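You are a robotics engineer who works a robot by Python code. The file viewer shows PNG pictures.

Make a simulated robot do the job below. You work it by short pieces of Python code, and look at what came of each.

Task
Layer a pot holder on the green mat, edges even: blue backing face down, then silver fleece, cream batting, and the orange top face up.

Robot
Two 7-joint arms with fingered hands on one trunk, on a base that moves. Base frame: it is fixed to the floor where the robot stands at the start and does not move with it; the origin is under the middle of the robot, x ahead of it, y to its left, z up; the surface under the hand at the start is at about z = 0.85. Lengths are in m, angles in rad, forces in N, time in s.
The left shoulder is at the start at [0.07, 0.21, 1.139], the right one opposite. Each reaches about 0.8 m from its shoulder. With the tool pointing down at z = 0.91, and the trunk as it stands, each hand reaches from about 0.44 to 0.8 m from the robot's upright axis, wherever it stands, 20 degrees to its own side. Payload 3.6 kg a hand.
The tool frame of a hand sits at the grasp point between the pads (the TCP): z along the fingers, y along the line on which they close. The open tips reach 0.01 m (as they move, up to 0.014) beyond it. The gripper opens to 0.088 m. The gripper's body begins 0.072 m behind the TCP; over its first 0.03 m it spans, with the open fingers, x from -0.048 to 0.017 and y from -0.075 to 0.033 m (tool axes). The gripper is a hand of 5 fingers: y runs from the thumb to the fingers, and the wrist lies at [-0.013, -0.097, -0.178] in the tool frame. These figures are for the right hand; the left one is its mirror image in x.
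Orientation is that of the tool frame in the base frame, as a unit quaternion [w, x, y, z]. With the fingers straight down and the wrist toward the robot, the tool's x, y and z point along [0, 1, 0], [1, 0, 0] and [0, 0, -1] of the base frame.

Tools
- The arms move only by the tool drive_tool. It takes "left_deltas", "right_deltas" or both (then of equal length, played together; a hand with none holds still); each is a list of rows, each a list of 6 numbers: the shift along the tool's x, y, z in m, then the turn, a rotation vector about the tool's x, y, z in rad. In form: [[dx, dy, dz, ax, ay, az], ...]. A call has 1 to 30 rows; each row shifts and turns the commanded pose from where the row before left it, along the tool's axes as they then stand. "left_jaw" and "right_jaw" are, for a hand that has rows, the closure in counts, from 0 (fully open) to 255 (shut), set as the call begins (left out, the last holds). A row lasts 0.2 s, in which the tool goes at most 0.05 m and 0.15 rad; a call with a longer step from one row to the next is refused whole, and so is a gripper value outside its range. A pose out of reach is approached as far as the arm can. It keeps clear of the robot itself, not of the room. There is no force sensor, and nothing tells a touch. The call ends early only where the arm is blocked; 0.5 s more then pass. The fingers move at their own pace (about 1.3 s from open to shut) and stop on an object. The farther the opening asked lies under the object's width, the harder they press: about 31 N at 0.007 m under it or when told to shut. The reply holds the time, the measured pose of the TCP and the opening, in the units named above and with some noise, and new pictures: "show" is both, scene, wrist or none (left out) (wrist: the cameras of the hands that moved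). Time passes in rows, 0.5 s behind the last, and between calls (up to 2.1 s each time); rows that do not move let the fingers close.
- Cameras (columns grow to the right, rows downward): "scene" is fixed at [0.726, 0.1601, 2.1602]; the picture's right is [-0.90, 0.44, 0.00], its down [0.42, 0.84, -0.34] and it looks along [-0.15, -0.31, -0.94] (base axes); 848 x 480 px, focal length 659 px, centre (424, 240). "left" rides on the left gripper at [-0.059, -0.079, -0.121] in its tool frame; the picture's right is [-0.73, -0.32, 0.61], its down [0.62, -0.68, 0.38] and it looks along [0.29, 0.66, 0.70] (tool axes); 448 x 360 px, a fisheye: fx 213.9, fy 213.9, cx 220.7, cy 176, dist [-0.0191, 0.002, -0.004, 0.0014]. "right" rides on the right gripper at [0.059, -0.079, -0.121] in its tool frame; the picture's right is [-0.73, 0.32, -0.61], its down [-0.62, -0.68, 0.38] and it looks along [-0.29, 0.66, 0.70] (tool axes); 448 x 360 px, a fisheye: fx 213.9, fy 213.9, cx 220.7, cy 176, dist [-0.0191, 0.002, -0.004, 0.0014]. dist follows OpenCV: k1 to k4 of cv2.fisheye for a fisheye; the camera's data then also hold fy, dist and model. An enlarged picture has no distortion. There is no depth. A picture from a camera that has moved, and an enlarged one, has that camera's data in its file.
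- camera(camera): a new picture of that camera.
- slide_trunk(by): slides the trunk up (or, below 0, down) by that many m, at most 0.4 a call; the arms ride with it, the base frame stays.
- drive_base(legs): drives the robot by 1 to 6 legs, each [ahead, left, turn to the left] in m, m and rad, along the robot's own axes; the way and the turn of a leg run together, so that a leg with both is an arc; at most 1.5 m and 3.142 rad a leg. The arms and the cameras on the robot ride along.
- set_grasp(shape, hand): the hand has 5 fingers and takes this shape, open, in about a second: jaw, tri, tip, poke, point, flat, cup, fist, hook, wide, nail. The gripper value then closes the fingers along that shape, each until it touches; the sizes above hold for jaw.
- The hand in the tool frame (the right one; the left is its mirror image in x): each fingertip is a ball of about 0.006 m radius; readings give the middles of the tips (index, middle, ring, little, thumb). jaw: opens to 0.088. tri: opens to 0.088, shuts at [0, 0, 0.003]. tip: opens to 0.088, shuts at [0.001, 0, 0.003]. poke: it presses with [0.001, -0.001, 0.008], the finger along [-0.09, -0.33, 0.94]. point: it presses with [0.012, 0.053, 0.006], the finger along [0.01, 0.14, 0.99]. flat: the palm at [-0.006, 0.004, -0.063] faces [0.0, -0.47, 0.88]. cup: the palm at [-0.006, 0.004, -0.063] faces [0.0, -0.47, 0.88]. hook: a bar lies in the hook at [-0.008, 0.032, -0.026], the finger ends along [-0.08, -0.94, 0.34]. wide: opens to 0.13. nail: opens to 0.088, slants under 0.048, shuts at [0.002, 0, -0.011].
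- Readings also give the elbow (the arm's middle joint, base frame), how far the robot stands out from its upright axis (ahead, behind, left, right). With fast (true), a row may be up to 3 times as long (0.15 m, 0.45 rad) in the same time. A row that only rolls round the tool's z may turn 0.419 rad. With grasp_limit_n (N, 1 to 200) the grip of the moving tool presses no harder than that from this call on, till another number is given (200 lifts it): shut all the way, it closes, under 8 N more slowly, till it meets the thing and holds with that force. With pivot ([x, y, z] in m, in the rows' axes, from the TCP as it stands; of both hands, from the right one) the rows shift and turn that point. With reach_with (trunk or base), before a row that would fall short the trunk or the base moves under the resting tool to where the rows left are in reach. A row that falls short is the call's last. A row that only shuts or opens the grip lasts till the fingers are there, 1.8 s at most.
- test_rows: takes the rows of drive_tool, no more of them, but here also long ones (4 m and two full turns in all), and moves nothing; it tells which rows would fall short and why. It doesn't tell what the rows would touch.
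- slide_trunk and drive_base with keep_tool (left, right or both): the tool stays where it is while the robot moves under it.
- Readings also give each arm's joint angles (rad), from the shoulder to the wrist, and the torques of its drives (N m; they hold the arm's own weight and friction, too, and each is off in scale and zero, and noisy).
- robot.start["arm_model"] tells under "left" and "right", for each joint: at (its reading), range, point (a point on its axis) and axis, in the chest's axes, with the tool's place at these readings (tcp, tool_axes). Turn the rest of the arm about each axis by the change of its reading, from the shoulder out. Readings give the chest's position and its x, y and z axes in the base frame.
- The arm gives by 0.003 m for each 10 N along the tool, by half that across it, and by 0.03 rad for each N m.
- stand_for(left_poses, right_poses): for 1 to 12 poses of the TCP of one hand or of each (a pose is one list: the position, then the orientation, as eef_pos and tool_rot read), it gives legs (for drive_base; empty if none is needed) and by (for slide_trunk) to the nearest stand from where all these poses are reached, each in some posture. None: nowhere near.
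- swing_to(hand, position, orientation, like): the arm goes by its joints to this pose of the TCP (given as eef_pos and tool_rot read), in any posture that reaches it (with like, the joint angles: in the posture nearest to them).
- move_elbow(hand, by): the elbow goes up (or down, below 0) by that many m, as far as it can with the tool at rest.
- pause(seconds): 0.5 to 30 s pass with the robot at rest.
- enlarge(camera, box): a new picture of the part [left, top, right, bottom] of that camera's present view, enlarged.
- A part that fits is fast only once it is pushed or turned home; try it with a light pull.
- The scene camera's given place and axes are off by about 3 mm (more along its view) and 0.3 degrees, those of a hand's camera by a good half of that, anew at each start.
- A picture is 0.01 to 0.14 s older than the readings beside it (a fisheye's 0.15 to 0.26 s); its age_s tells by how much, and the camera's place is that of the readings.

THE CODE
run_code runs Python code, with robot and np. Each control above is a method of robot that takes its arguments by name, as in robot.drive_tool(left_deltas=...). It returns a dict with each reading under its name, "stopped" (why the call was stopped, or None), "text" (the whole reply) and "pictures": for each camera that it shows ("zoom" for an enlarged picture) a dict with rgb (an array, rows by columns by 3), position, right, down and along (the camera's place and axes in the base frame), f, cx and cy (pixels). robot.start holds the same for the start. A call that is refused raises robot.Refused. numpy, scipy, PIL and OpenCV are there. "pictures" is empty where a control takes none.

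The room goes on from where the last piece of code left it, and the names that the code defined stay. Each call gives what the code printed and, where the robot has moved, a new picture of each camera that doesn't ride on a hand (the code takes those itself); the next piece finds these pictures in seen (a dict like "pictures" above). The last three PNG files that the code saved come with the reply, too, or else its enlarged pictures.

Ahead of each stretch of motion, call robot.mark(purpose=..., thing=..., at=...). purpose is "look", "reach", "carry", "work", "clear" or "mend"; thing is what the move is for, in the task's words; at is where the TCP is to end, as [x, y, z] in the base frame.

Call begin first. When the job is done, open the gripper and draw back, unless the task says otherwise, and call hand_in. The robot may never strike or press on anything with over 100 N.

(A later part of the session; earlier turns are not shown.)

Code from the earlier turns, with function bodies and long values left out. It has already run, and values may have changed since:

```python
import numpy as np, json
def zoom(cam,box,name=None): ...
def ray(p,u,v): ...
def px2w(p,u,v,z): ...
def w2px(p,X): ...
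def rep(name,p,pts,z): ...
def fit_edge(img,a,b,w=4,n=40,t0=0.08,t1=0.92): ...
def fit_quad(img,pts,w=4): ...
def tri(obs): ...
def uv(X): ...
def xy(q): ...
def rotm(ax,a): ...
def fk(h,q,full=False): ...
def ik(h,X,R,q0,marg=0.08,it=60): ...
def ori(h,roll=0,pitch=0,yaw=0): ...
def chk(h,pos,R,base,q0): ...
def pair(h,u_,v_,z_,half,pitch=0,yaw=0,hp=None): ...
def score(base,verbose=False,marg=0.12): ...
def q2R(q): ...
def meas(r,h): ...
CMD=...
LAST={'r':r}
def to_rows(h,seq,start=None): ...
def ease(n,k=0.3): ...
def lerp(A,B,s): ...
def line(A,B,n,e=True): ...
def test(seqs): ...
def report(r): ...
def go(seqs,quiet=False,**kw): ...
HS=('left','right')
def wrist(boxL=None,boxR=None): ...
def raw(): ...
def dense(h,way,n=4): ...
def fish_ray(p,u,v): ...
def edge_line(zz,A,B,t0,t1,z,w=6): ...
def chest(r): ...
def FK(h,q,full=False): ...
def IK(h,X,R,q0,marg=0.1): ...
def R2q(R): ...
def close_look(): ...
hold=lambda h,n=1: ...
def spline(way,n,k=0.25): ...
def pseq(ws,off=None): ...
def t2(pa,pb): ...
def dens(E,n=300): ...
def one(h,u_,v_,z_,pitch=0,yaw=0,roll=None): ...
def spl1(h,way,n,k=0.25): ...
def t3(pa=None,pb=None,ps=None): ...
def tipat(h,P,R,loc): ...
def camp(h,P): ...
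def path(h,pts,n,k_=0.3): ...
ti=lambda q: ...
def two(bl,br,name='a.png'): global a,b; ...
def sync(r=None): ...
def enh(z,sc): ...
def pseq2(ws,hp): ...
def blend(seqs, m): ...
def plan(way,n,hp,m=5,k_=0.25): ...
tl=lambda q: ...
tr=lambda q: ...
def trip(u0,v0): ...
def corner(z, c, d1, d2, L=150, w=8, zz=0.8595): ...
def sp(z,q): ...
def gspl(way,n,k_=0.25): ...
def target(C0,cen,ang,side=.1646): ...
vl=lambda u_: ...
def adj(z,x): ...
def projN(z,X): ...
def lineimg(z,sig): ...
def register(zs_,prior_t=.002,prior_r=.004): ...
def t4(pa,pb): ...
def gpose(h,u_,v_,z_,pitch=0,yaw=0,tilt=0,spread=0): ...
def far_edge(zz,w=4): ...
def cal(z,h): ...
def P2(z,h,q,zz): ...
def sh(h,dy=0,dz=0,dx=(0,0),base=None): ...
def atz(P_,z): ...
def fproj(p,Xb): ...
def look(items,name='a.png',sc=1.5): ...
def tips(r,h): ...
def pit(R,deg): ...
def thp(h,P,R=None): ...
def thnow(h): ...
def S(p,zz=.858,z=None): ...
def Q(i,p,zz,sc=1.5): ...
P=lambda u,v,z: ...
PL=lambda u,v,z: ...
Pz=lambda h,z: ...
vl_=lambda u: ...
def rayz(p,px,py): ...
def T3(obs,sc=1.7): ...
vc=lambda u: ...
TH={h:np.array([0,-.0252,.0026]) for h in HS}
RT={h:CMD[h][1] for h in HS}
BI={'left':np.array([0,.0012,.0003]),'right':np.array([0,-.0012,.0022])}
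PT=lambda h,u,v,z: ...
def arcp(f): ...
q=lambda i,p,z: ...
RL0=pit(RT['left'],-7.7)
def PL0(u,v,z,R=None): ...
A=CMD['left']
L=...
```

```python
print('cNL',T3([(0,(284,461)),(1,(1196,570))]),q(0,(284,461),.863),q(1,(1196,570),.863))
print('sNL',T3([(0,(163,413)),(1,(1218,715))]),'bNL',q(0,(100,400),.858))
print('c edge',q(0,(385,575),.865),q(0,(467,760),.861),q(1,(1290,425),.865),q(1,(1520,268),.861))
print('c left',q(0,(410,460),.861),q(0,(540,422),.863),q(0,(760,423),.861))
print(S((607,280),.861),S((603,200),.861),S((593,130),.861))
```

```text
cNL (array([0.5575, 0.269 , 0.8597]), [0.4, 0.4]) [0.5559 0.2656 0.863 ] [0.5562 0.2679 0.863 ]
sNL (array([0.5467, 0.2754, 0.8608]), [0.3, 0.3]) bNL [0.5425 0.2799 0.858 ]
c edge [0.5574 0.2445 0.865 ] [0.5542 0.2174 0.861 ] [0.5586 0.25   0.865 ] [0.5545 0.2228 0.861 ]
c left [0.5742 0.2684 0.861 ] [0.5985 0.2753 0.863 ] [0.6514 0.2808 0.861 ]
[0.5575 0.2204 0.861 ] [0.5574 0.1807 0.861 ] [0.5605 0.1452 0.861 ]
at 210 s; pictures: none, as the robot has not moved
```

```python
A=CMD['left']; yv=A[1][:,1].copy(); yv[2]=0; yv/=np.linalg.norm(yv)
B=(A[0]-.0032*yv,A[1])
go({'left':[lerp(A,B,.8),B,B]},left_jaw=87)
print(np.round(tips(LAST['r'],'left')[[0,1,4]],4))
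s=zoom('scene',[335,290,455,410],'s.png')
Z=look([('right',(.58,.262,.866),44),('left',(.58,.258,.866),55)],sc=1.7)
```

```text
left pos [0.608  0.2565 0.8688] err mm [-0.2  0.9  1.6] rot err [ 0.08 -0.14  0.21] open 0.0612
    index [0.6407 0.2408 0.867 ] thumb [0.571  0.2653 0.8652] loc [-0.0075  0.0355  0.0022] [-0.0001 -0.038   0.0034]
    q [1.792, 1.269, -2.135, 2.094, 0.942, -0.723, 0.894] tq [9.8, -2.34, 4.98, 0.17, 0.16, 0.41, 0.08] el [0.31 0.48 1.15]
right pos [0.5896 0.1283 0.8719] err mm [ 0.8 -1.2  1.9] rot err [ 0.37 -0.22  0.01] open 0.0373
    index [0.6088 0.1456 0.8723] thumb [0.5663 0.1189 0.8673] loc [0.0082 0.0244 0.0023] [ 0.0005 -0.0254  0.002 ]
    q [1.454, 0.07, -1.765, 1.744, 0.658, -1.225, 1.508] tq [16.15, -0.63, 6.77, 0.24, -0.5, -0.02, 0.03] el [ 0.5  -0.22  1.1 ]
stopped None chest [ 0.1238 -0.0167  1.1377] t 211.5
[[0.6407 0.2408 0.867 ]
 [0.643  0.2543 0.8654]
 [0.571  0.2653 0.8652]]
at 211 s; pictures: scene, s.png, a.png
```

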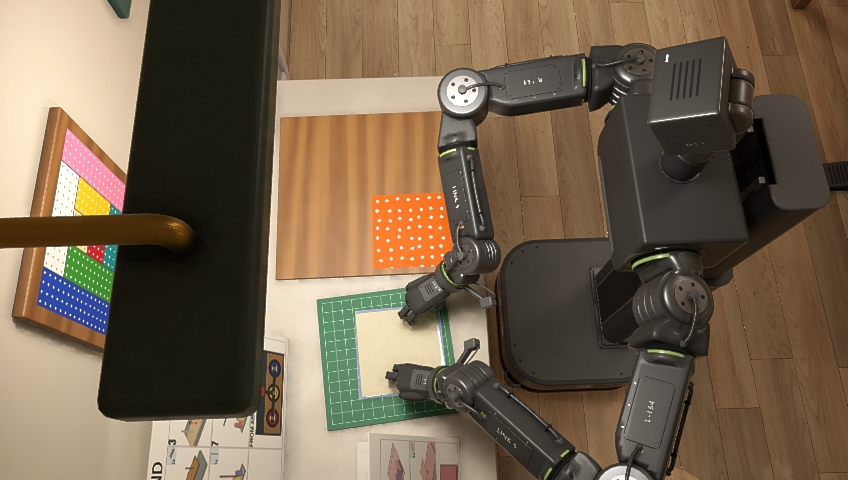

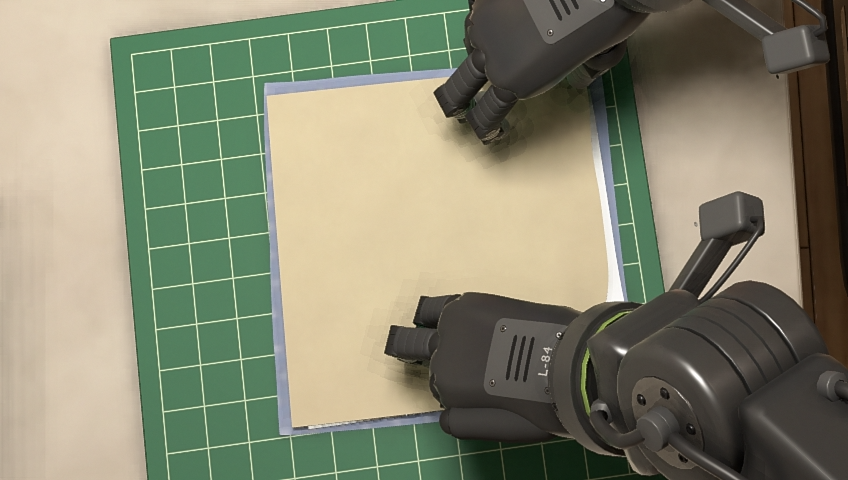

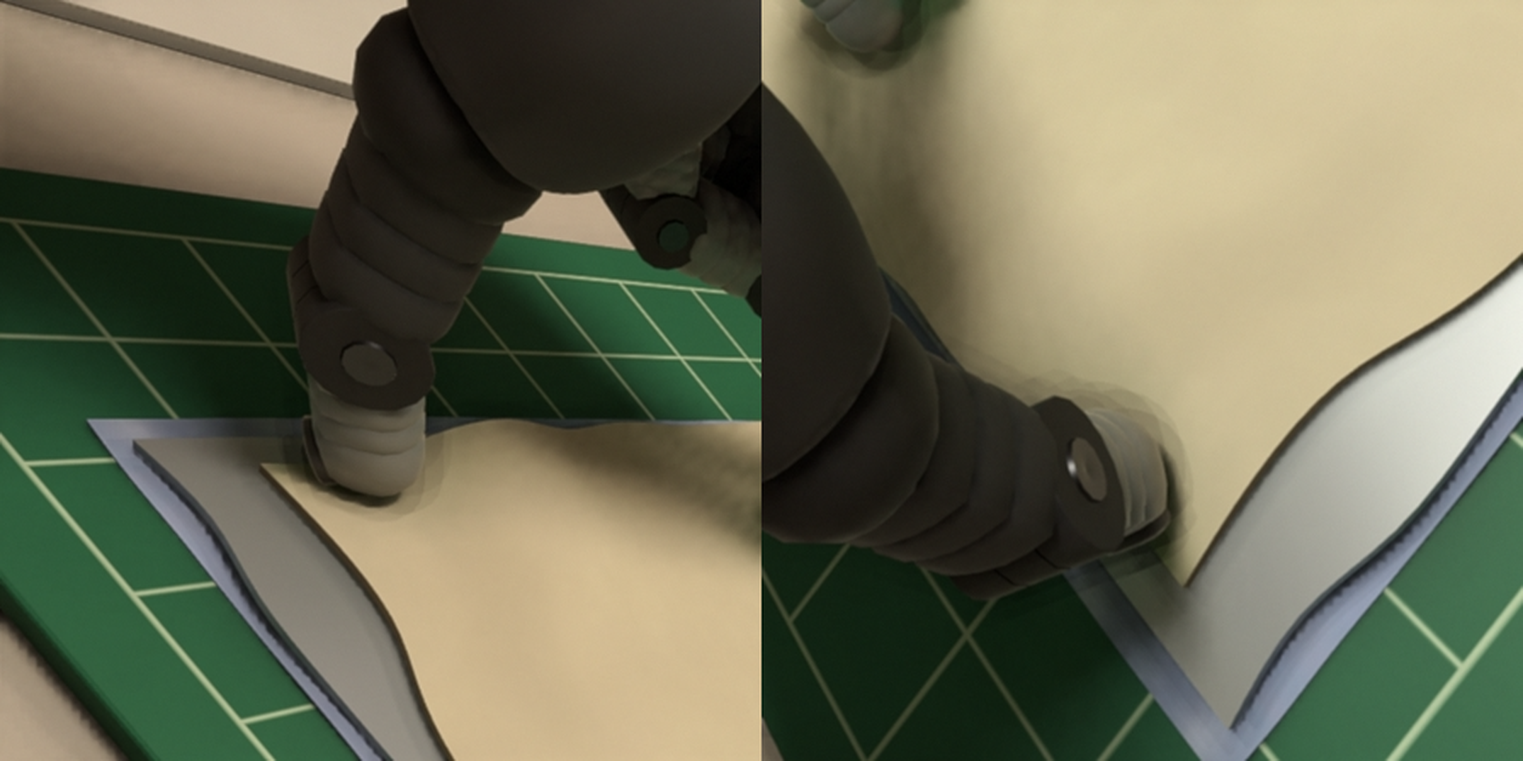

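```python
SEQ={}
for h in HS:
    X,R=CMD[h]
    SEQ[h]=[(X+[0,0,.003],R),(X+[0,0,.012],R),(X+[0,-.002,.028],R),(X+[-.002,-.014,.043],R),(X+[-.005,-.038,.052],R)]
robot.mark(purpose='clear',thing='cream batting',at=list(map(float,xy(SEQ['right'][-1][0]))))
go(SEQ)
s=zoom('scene',[335,290,455,410],'s.png')
Z=look([('right',(.575,.262,.862),44),('left',(.575,.258,.862),55),('left',(.585,.125,.862),45),('right',(.585,.125,.862),55)])
```

```text
left pos [0.6036 0.2183 0.9199] err mm [0.4 0.7 0.7] rot err [0.05 0.18 0.16] open 0.0591
    index [0.6352 0.2034 0.9157] thumb [0.5687 0.2279 0.9169] loc [-0.0069  0.0343  0.0044] [ 0.0011 -0.0361  0.003 ]
    q [1.873, 1.222, -2.059, 2.189, 1.026, -0.88, 0.953] tq [12.99, -2.17, 7.38, -0.71, -0.2, 0.49, 0.05] el [0.32 0.47 1.16]
right pos [0.5845 0.0907 0.9222] err mm [ 0.7 -0.8  0.2] rot err [ 0.48 -0.26  0.01] open 0.0373
    index [0.6037 0.108  0.9227] thumb [0.5613 0.0813 0.9176] loc [0.0082 0.0244 0.0023] [ 0.0005 -0.0254  0.002 ]
    q [1.599, 0.194, -1.749, 1.916, 0.775, -1.246, 1.52] tq [16.85, -0.34, 7.12, -0.24, -0.46, -0.09, -0.01] el [ 0.5  -0.26  1.14]
stopped None chest [ 0.1245 -0.0181  1.1388] t 213.1
at 213 s; pictures: scene, s.png, a.png
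```

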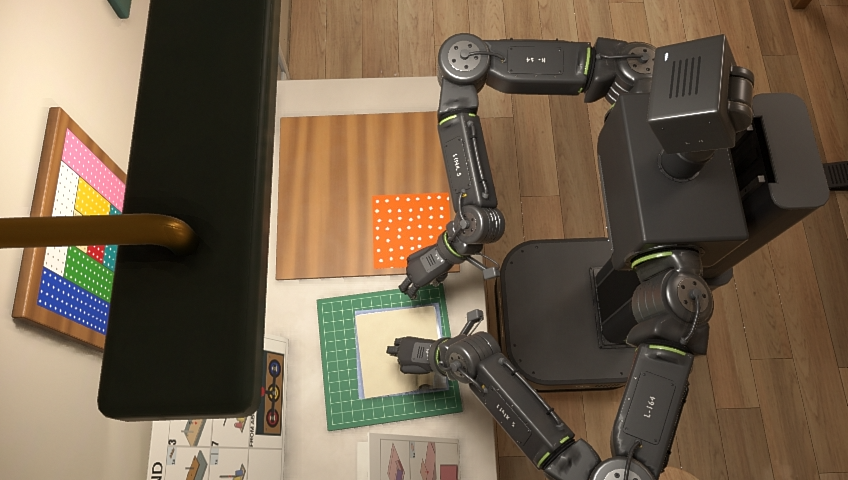

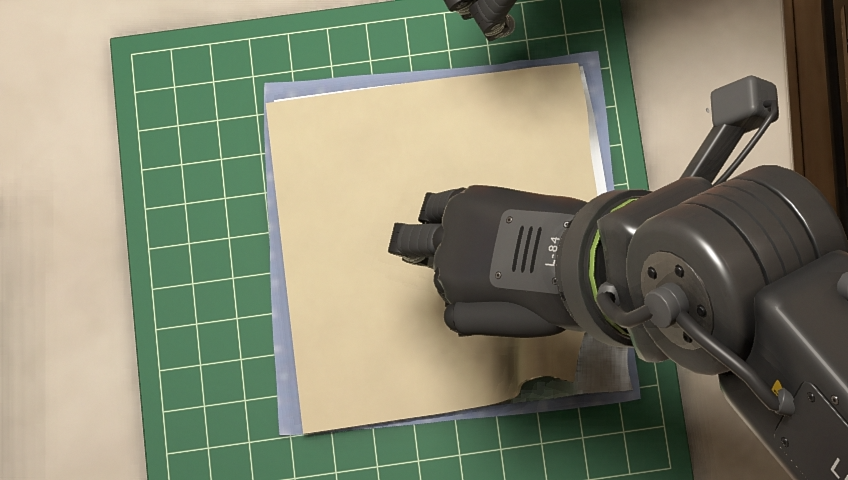

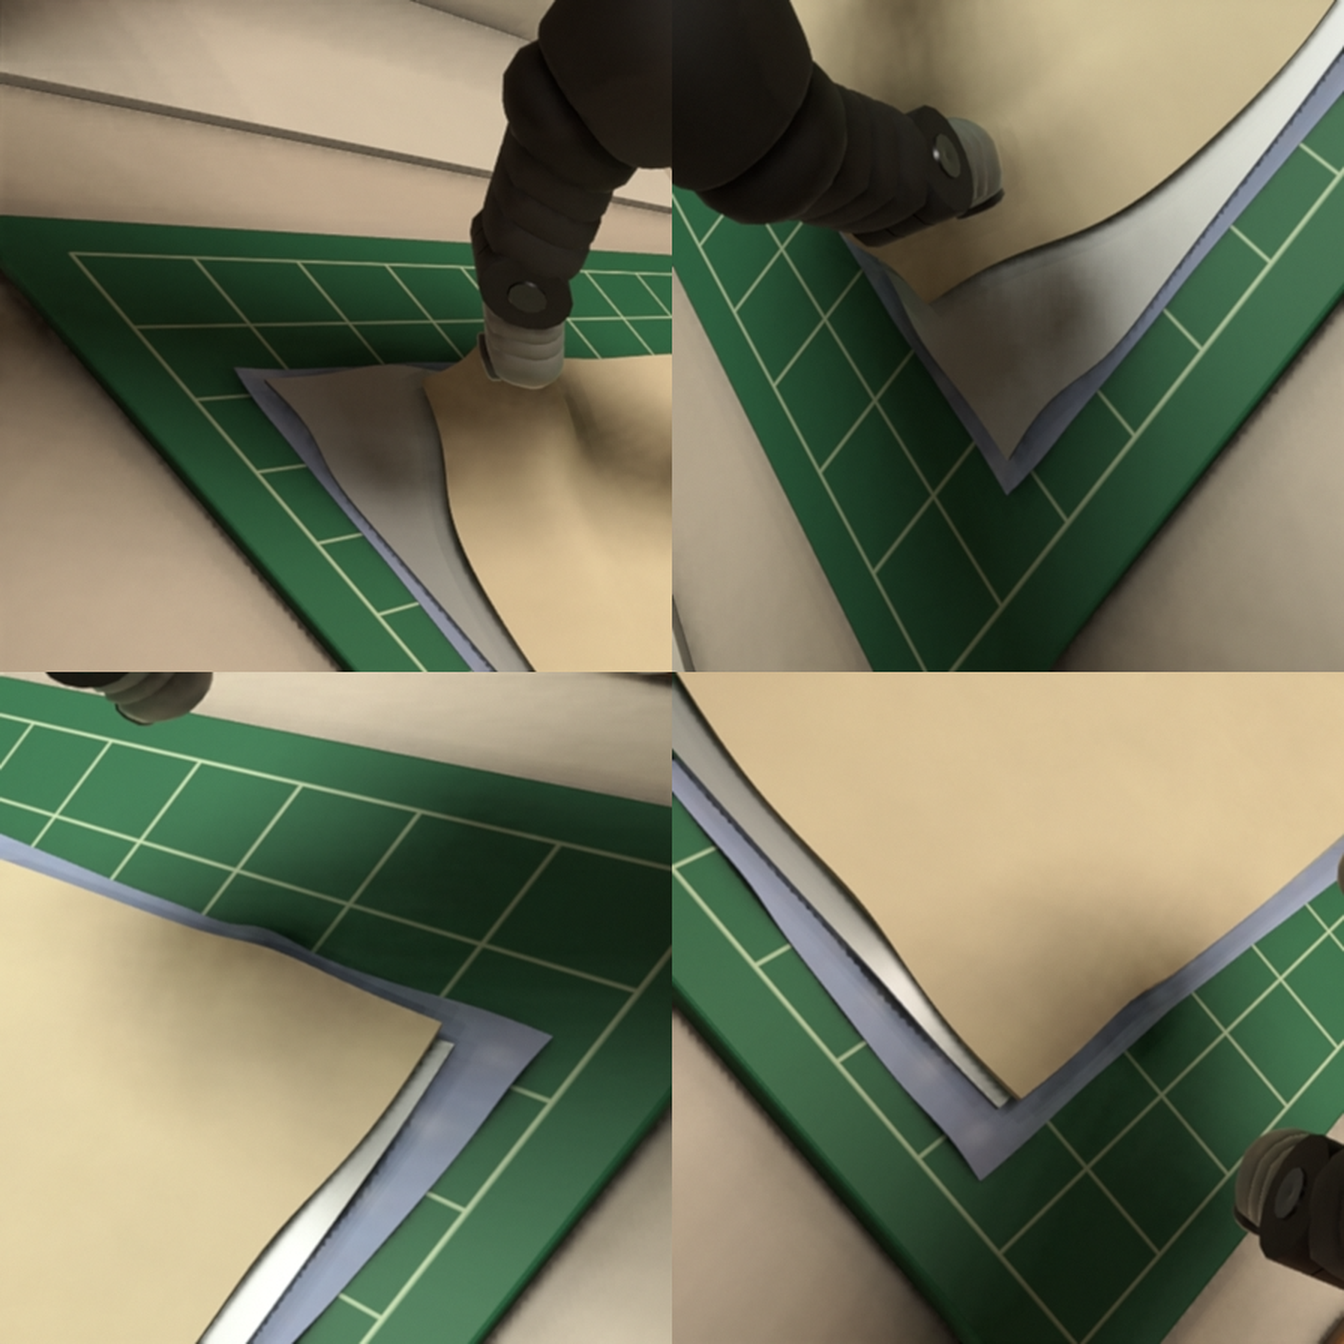

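```python
print('cNL',T3([(0,(425,375)),(1,(932,303))],1.5),Q(0,(425,375),.862),Q(1,(932,303),.862))
print('sNL',T3([(0,(266,380)),(1,(1007,460))],1.5),S((628,392),.858))
print('cFR',S((267,101),.8605),'cFL',S((303,433),.8605),'cNR',S((579,63),.861),'sNR',S((583,67),.858),'sFR?',S((275,99),.858))
print('c edge',Q(0,(445,480),.862),Q(0,(535,668),.861),Q(1,(1100,225),.862))
s2=zoom('scene',[395,365,445,405],'s2.png')
Z=look([('right',(.59,.27,.866),24),('left',(.585,.268,.866),30)],sc=1.7)
```

```text
cNL (array([0.5748, 0.2692, 0.866 ]), [0.8, 0.8]) [0.5778 0.2728 0.862 ] [0.5755 0.2714 0.862 ]
sNL (array([0.5484, 0.2784, 0.8546]), [0.3, 0.3]) [0.5501 0.2745 0.858 ]
cFR [0.7237 0.1229 0.8605] cFL [0.7079 0.2873 0.8605] cNR [0.5658 0.1104 0.861 ] sNR [0.5638 0.1118 0.858 ] sFR? [0.7199 0.1214 0.858 ]
c edge [0.5666 0.2405 0.862 ] [0.5594 0.1872 0.861 ] [0.5629 0.2327 0.862 ]
at 213 s; pictures: s2.png, a.png
```

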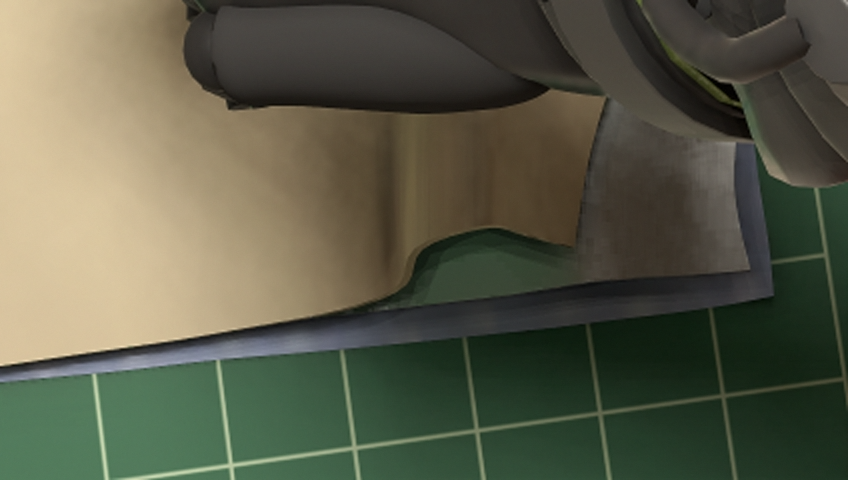

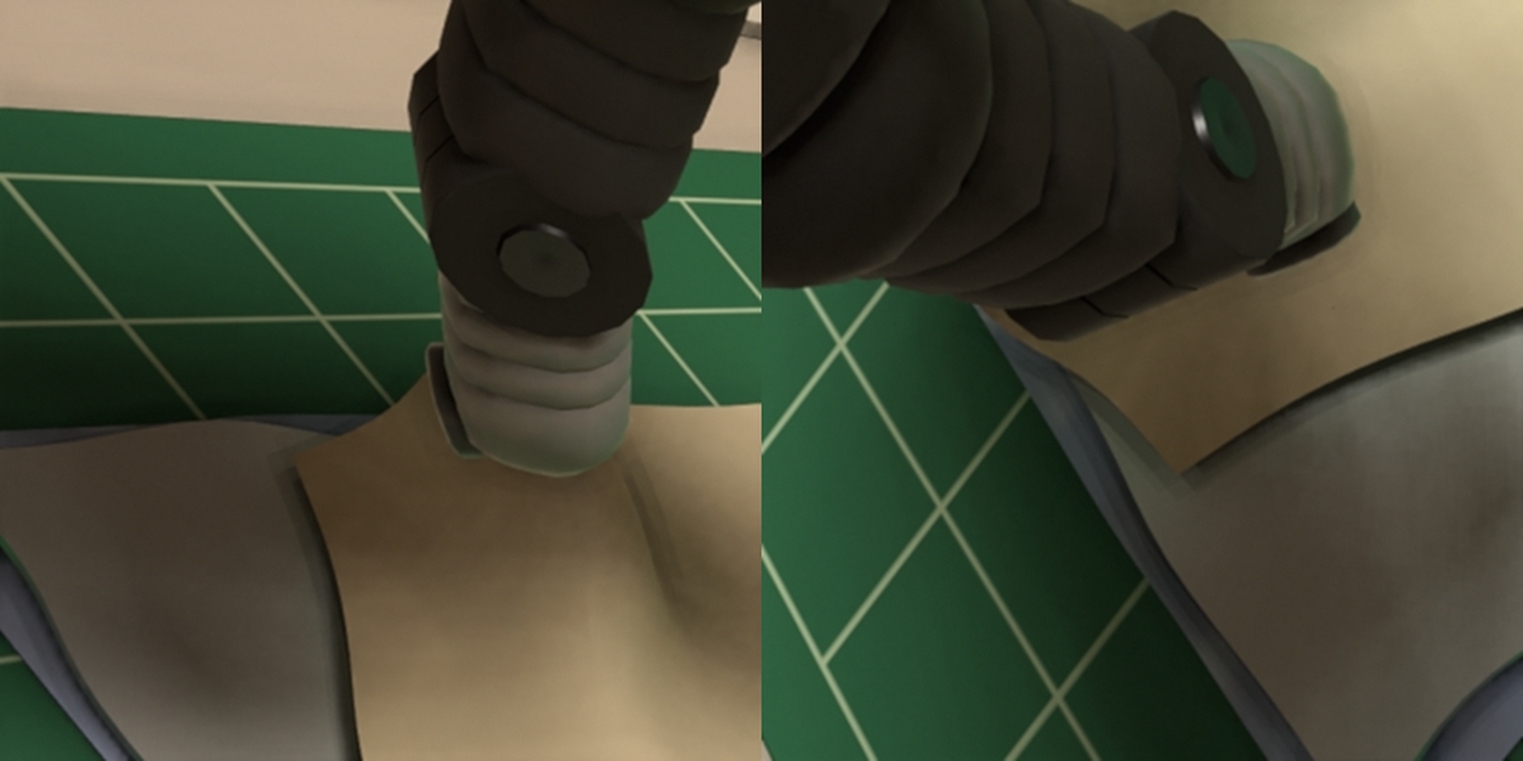

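```python
print('crest',S((490,228),.878,s2),S((420,250),.874,s2),'foot',S((395,298),.862,s2),'corner',S((575,246),.865,s2))
TH['left']=np.array([0.0004,-.0355,.0028]); RT['left']=pit(RL0,6)
A=CMD['left']; B=PT('left',.5975,.263,.892)
L=line(A,B,5,False)+[PT('left',.5975,.263,.884),PT('left',.5965,.263,.878),PT('left',.5942,.263,.873),PT('left',.5920,.263,.869),PT('left',.5908,.263,.8662),PT('left',.5905,.263,.8652)]
t=test({'left':L})
if 'every row' in t['text']:
    robot.mark(purpose='work',thing='cream batting',at=list(map(float,xy(L[-1][0]))))
    go({'left':L})
    s=zoom('scene',[335,290,455,410],'s.png')
    Z=look([('right',(.58,.265,.862),32),('left',(.575,.262,.862),55)],sc=1.7)
```

```text
crest [0.5897 0.2678 0.878 ] [0.6011 0.2702 0.874 ] foot [0.6054 0.2761 0.862 ] corner [0.5761 0.2695 0.865 ]
every row is in reach
left fingertips at the last pose, as now bent (base frame): [[0.698, -0.045, 0.871], [0.706, -0.034, 0.872], [0.678, 0.005, 0.917], [0.683, 0.014, 0.922], [0.647, 0.003, 0.865]]
left pos [0.6233 0.2538 0.8732] err mm [-1.7 -0.2  1.7] rot err [-0.14  0.33 -0.03] open 0.0584
    index [0.6551 0.2386 0.8725] thumb [0.5903 0.2631 0.8669] loc [-0.0069  0.0343  0.0044] [ 0.0012 -0.0347  0.0027]
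    q [1.719, 1.279, -2.073, 2.079, 0.819, -0.656, 0.96] tq [9.05, -2.16, 4.63, -0.42, 0.12, 0.26, 0.1] el [0.31 0.48 1.14]
right pos [0.5843 0.0907 0.9222] err mm [ 0.4 -0.8  0.2] rot err [ 0.37 -0.22  0.01] open 0.0373
    index [0.6035 0.108  0.9226] thumb [0.561  0.0813 0.9176] loc [0.0082 0.0244 0.0023] [ 0.0005 -0.0254  0.002 ]
    q [1.597, 0.194, -1.749, 1.915, 0.777, -1.244, 1.518] tq [16.13, -0.36, 6.85, -0.18, -0.48, -0.02, 0.02] el [ 0.5  -0.26  1.14]
stopped None chest [ 0.1239 -0.018   1.1389] t 215.7
at 216 s; pictures: scene, s.png, a.png
```

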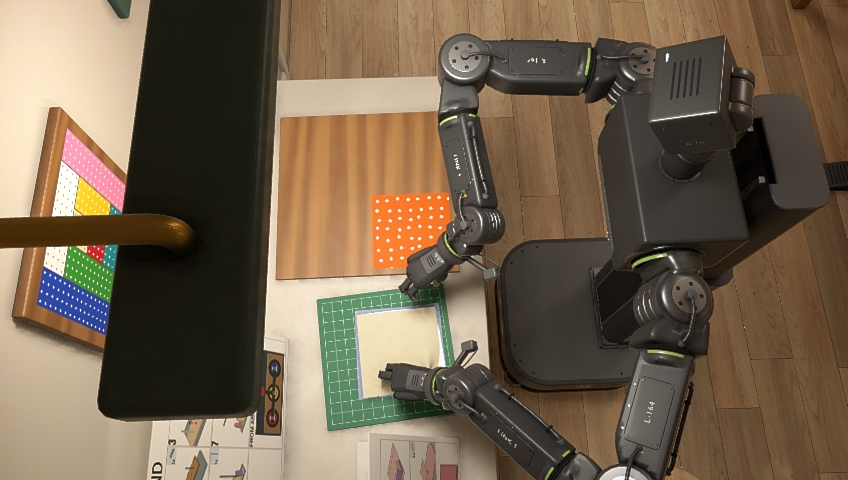

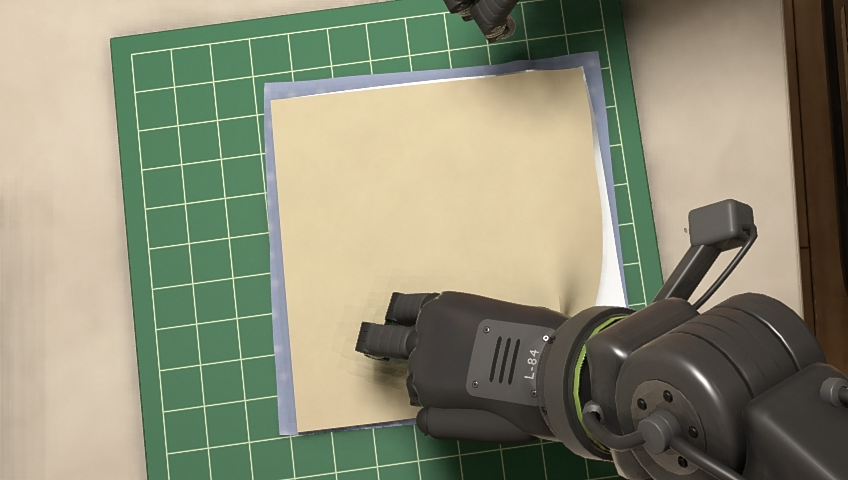

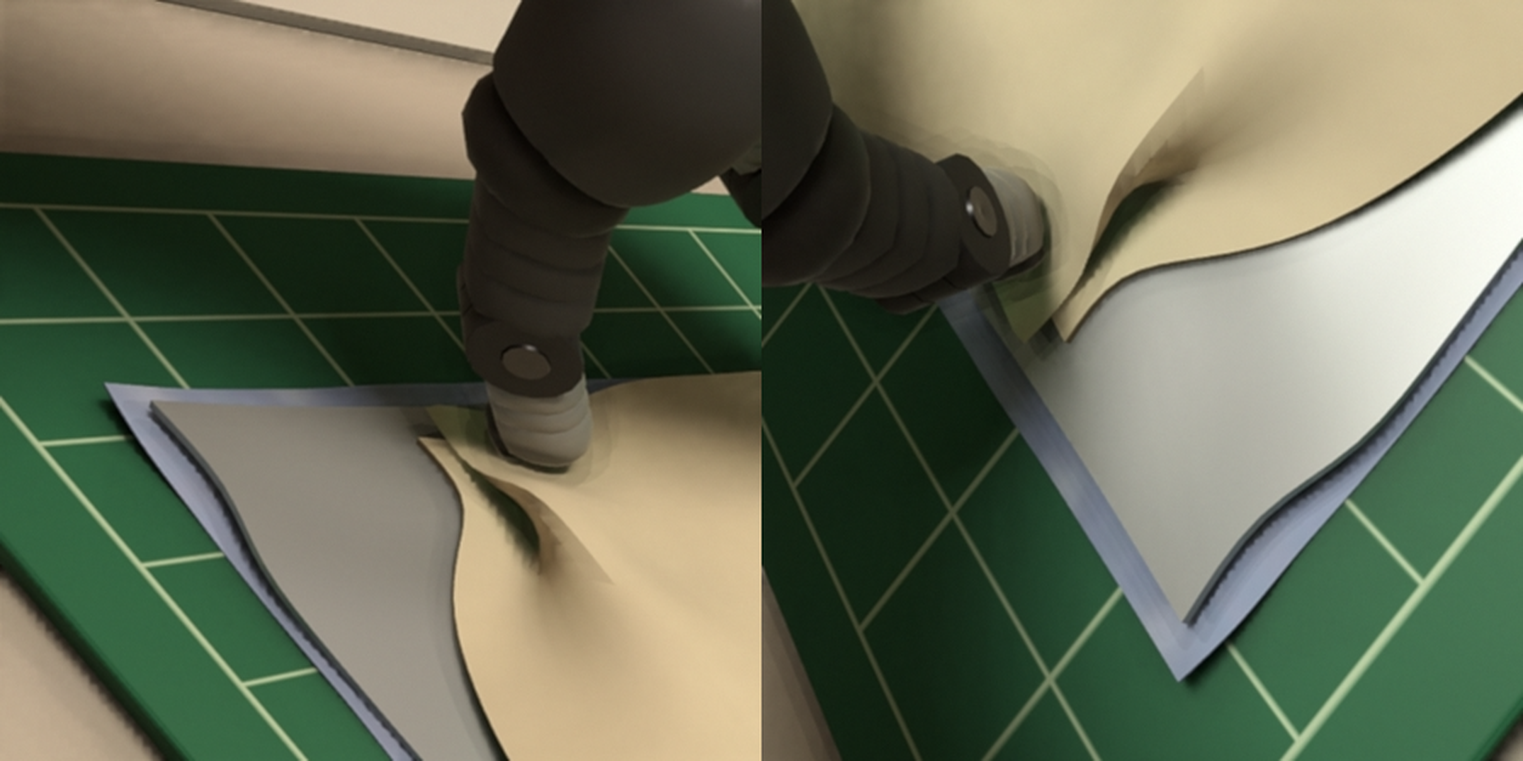

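```python
L=[PT('left',.5908,.263,.868),PT('left',.5920,.263,.872),PT('left',.5940,.263,.877),PT('left',.5955,.263,.883),PT('left',.595,.263,.890),PT('left',.590,.263,.895)]
robot.mark(purpose='mend',thing='cream batting',at=list(map(float,xy(L[-1][0]))))
go({'left':L})
s=zoom('scene',[335,290,455,410],'s.png')
Z=look([('right',(.58,.265,.862),32),('left',(.575,.262,.862),55)],sc=1.7)
```

```text
left pos [0.6229 0.2548 0.9022] err mm [-1.6  0.8  0.9] rot err [-0.04  0.09 -0.02] open 0.0584
    index [0.6548 0.2397 0.9017] thumb [0.5888 0.2629 0.8952] loc [-0.0069  0.0343  0.0044] [-0.0002 -0.0356  0.0033]
    q [1.806, 1.299, -2.079, 2.107, 0.913, -0.7, 0.899] tq [12.54, -1.99, 7.04, -0.5, -0.14, 0.48, 0.08] el [0.3  0.48 1.15]
right pos [0.5843 0.0909 0.9223] err mm [ 0.4 -0.5  0.3] rot err [ 0.37 -0.22  0.01] open 0.0373
    index [0.6035 0.1082 0.9227] thumb [0.561  0.0815 0.9177] loc [0.0082 0.0244 0.0023] [ 0.0005 -0.0254  0.002 ]
    q [1.597, 0.194, -1.749, 1.915, 0.775, -1.244, 1.52] tq [16.2, 0.42, 6.76, -0.19, -0.51, -0.01, 0.01] el [ 0.49 -0.26  1.14]
stopped None chest [ 0.1248 -0.016   1.1392] t 217.4
at 217 s; pictures: scene, s.png, a.png
```

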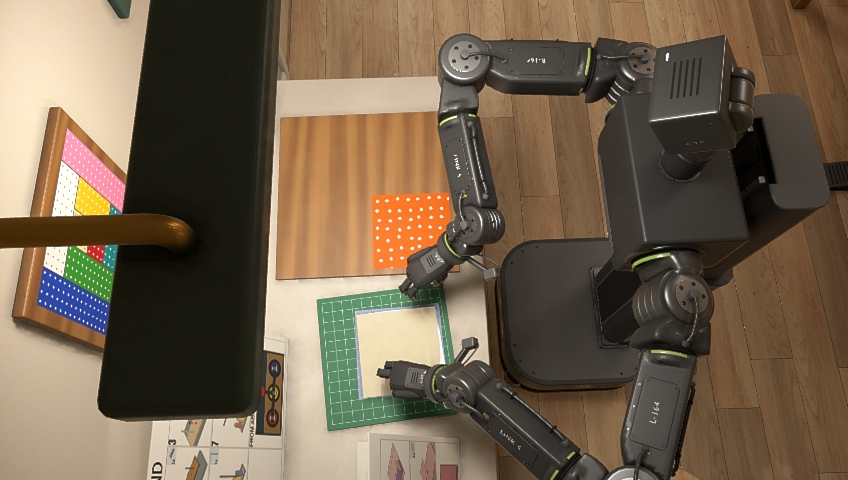

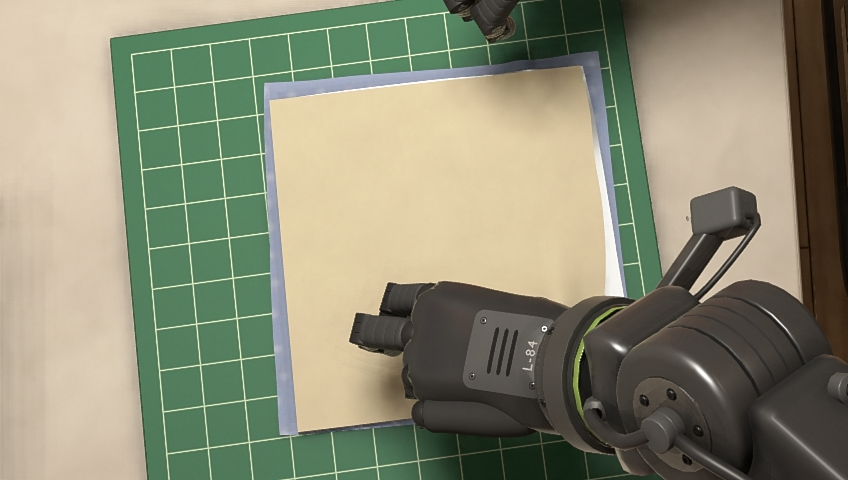

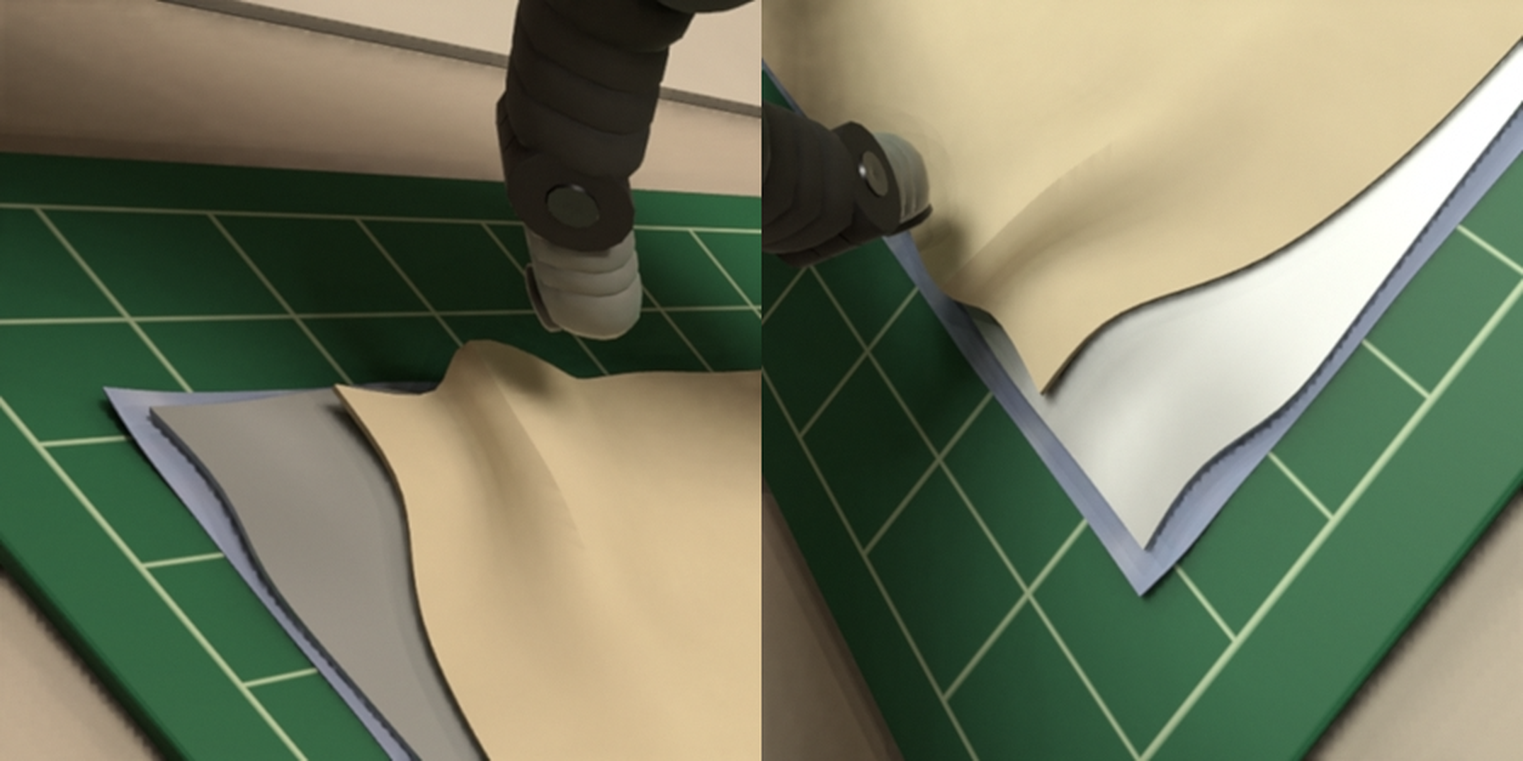

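```python
print('cNL',T3([(0,(334,384)),(1,(1043,394))]))
print('sNL',T3([(0,(152,408)),(1,(1145,547))]))
print('crest',T3([(0,(475,341)),(1,(955,297))]),'near foot',T3([(0,(425,393)),(1,(998,320))]),'far foot',q(0,(582,378),.861))
print('cFR',S((270,100),.8605),'cFL',S((298,431),.8605),'cNR',S((582,66),.861))
```

```text
cNL (array([0.5661, 0.2741, 0.8648]), [0.6, 0.6])
sNL (array([0.5469, 0.2768, 0.8575]), [0.6, 0.6])
crest (array([0.5821, 0.2738, 0.874 ]), [1.7, 1.7]) near foot (array([0.5779, 0.2739, 0.8634]), [0.5, 0.5]) far foot [0.6049 0.2797 0.861 ]
cFR [0.7221 0.1224 0.8605] cFL [0.7103 0.2862 0.8605] cNR [0.5644 0.1121 0.861 ]
at 217 s; pictures: none, as the robot has not moved
```

```python
TH['left']=np.array([0.0002,-.0272,.0028])
A=CMD['left']; B=PL0(.5715,.263,.886)
L=line(A,B,5)+[PL0(.5718,.263,.879),PL0(.5725,.263,.873),PL0(.5728,.263,.868),PL0(.5728,.263,.8655),PL0(.5728,.263,.8646)]
robot.mark(purpose='mend',thing='cream batting',at=list(map(float,xy(L[-1][0]))))
go({'left':L},left_jaw=133)
print(np.round(tips(LAST['r'],'left')[[0,1,4]],4))
s=zoom('scene',[335,290,455,410],'s.png')
Z=look([('right',(.58,.265,.862),32),('left',(.575,.262,.862),55)],sc=1.7)
```

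```text
left pos [0.6001 0.2566 0.8702] err mm [0.3 0.5 3. ] rot err [ 0.08 -0.14  0.06] open 0.0421
    index [0.6245 0.2433 0.8675] thumb [0.573  0.263  0.8667] loc [-0.007   0.0269  0.003 ] [-0.0001 -0.0279  0.0034]
    q [1.754, 1.297, -2.1, 2.119, 0.927, -0.737, 0.89] tq [8.24, -2.24, 5.34, -0.6, 0.02, 0.25, 0.13] el [0.3  0.48 1.15]
right pos [0.5842 0.0907 0.9223] err mm [ 0.3 -0.8  0.3] rot err [ 0.37 -0.22  0.01] open 0.0373
    index [0.6034 0.1079 0.9227] thumb [0.5609 0.0813 0.9177] loc [0.0082 0.0244 0.0023] [ 0.0005 -0.0254  0.002 ]
    q [1.595, 0.194, -1.751, 1.915, 0.773, -1.244, 1.52] tq [15.72, -0.39, 6.83, -0.26, -0.5, 0.03, -0.01] el [ 0.5  -0.26  1.14]
stopped None chest [ 0.1245 -0.0162  1.1393] t 219.6
[[0.6245 0.2433 0.8675]
 [0.6272 0.2566 0.8662]
 [0.573  0.263  0.8667]]
at 220 s; pictures: scene, s.png, a.png
```

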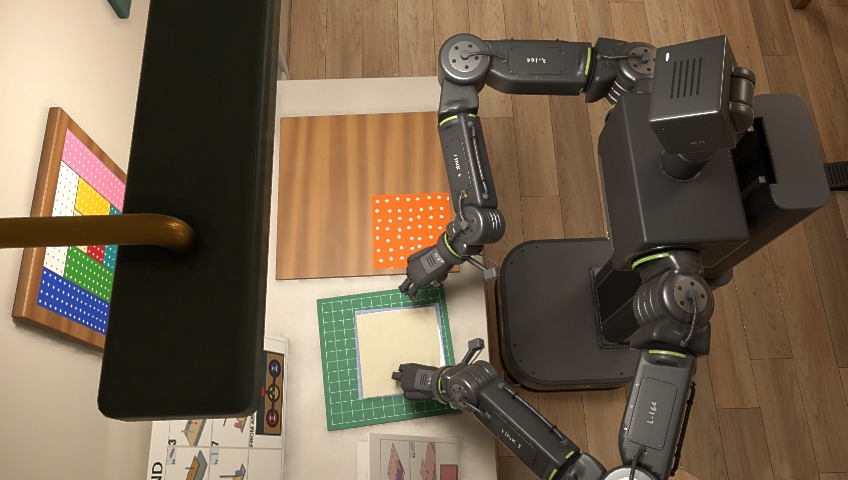

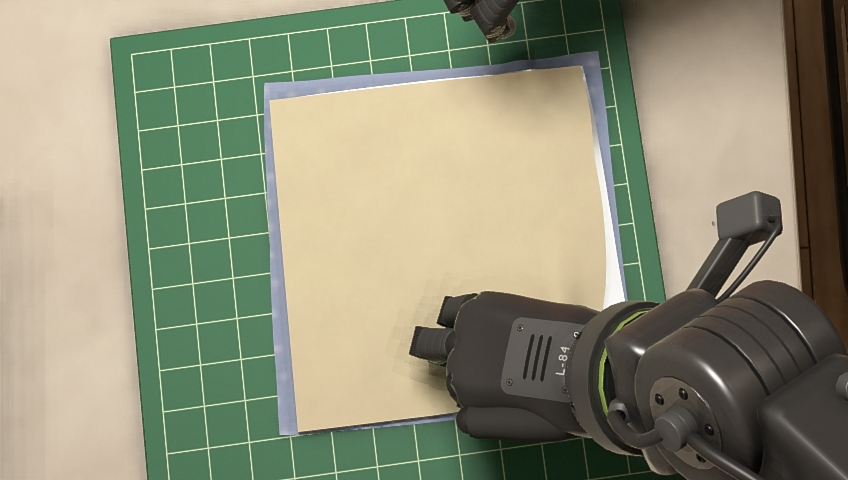

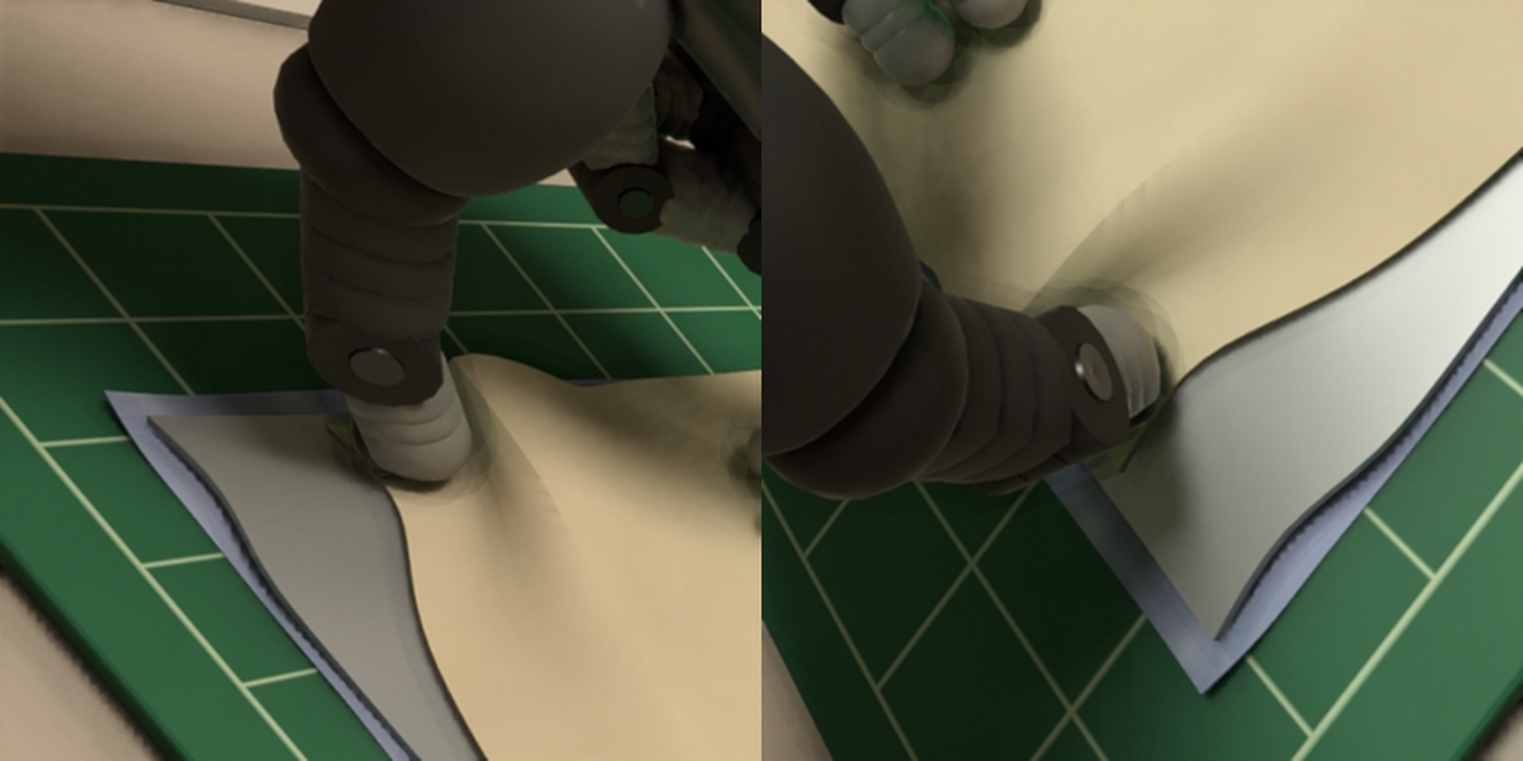

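```python
A=CMD['left']; yv=A[1][:,1].copy(); yv[2]=0; yv/=np.linalg.norm(yv)
B=(A[0]-.0046*yv,A[1])
go({'left':[lerp(A,B,.8),B,B]},left_jaw=99)
print(np.round(tips(LAST['r'],'left')[[0,1,4]],4))
s=zoom('scene',[335,290,455,410],'s.png')
Z=look([('right',(.58,.265,.862),32),('left',(.575,.262,.862),55)],sc=1.7)
```

```text
left pos [0.5949 0.2581 0.8679] err mm [-0.4  1.   0.7] rot err [ 0.   -0.23  0.06] open 0.0527
    index [0.6253 0.2435 0.8641] thumb [0.5648 0.2655 0.8657] loc [-0.0068  0.033   0.0042] [ 0.    -0.031  0.002]
    q [1.751, 1.311, -2.1, 2.133, 0.915, -0.737, 0.892] tq [8.22, -2.12, 4.67, -0.39, 0.14, 0.15, 0.1] el [0.3  0.48 1.14]
right pos [0.5843 0.0907 0.9222] err mm [ 0.4 -0.8  0.2] rot err [ 0.37 -0.22  0.01] open 0.0373
    index [0.6035 0.108  0.9226] thumb [0.561  0.0813 0.9176] loc [0.0082 0.0244 0.0023] [ 0.0005 -0.0254  0.002 ]
    q [1.595, 0.194, -1.751, 1.913, 0.775, -1.244, 1.518] tq [16.3, 0.29, 6.88, -0.12, -0.52, -0.02, 0.03] el [ 0.5  -0.26  1.14]
stopped None chest [ 0.1243 -0.0162  1.1392] t 220.8
[[0.6253 0.2435 0.8641]
 [0.6274 0.2577 0.8644]
 [0.5648 0.2655 0.8657]]
at 221 s; pictures: scene, s.png, a.png
```

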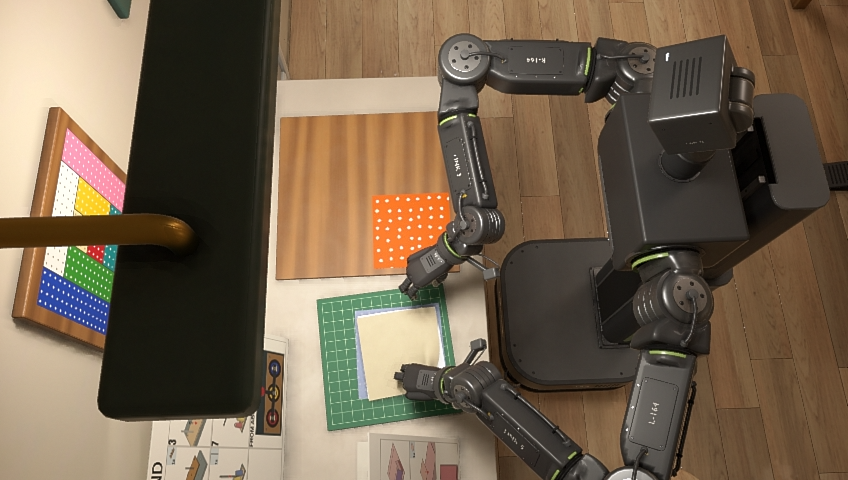

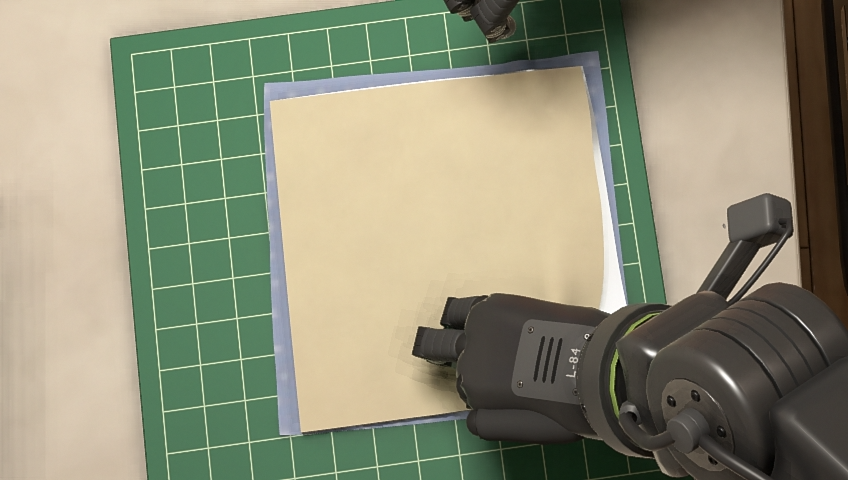

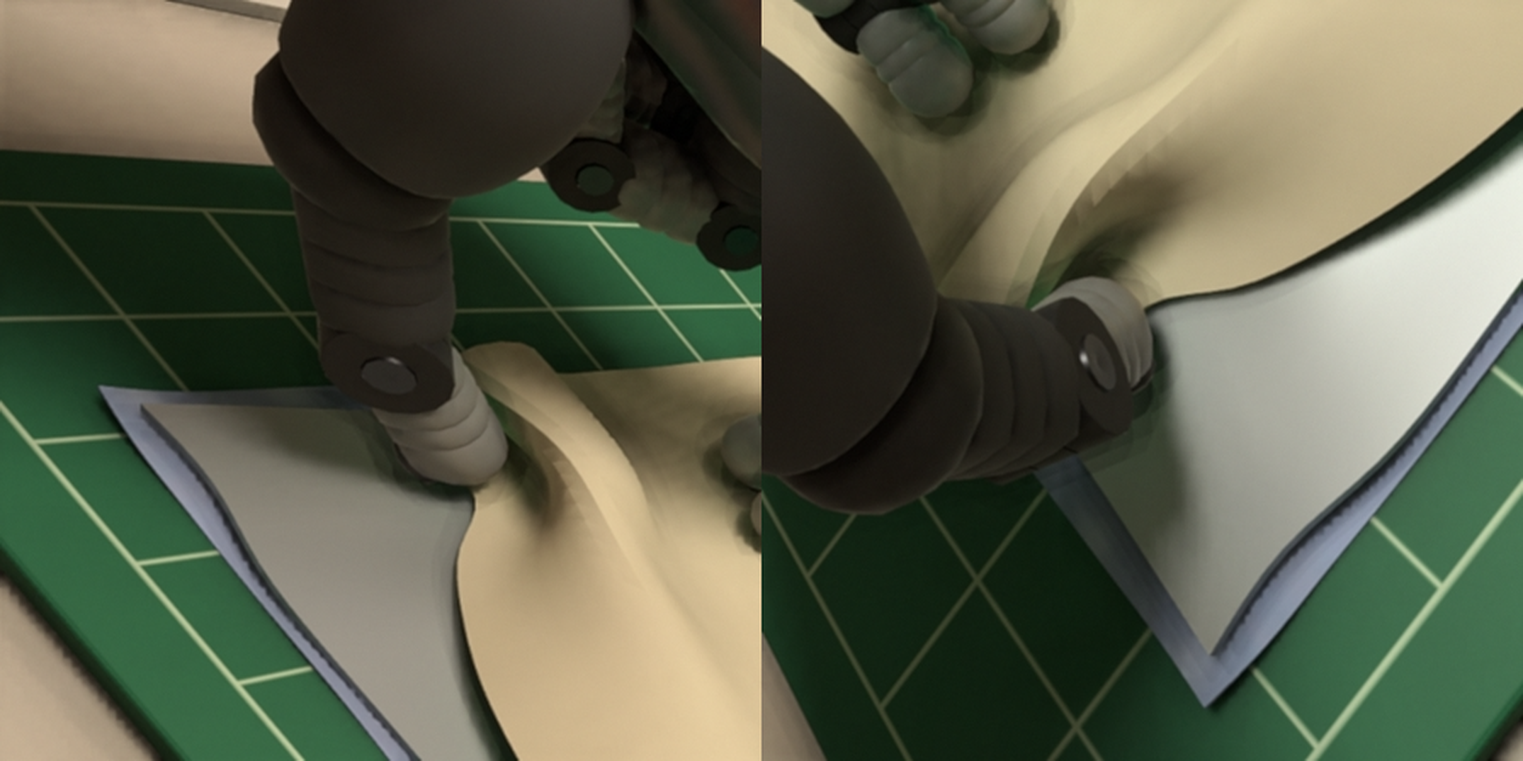

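```python
r=robot.camera(camera='scene')
print({k:v for k,v in r.items() if k not in ('pictures',)})
s=zoom('scene',[335,290,455,410],'s.png')
Z=look([('right',(.58,.265,.862),40),('left',(.575,.262,.862),65)],sc=1.7)
```

```text
{'stopped': None, 'text': 'taken', 'taken': ''}
at 221 s; pictures: s.png, a.png
```

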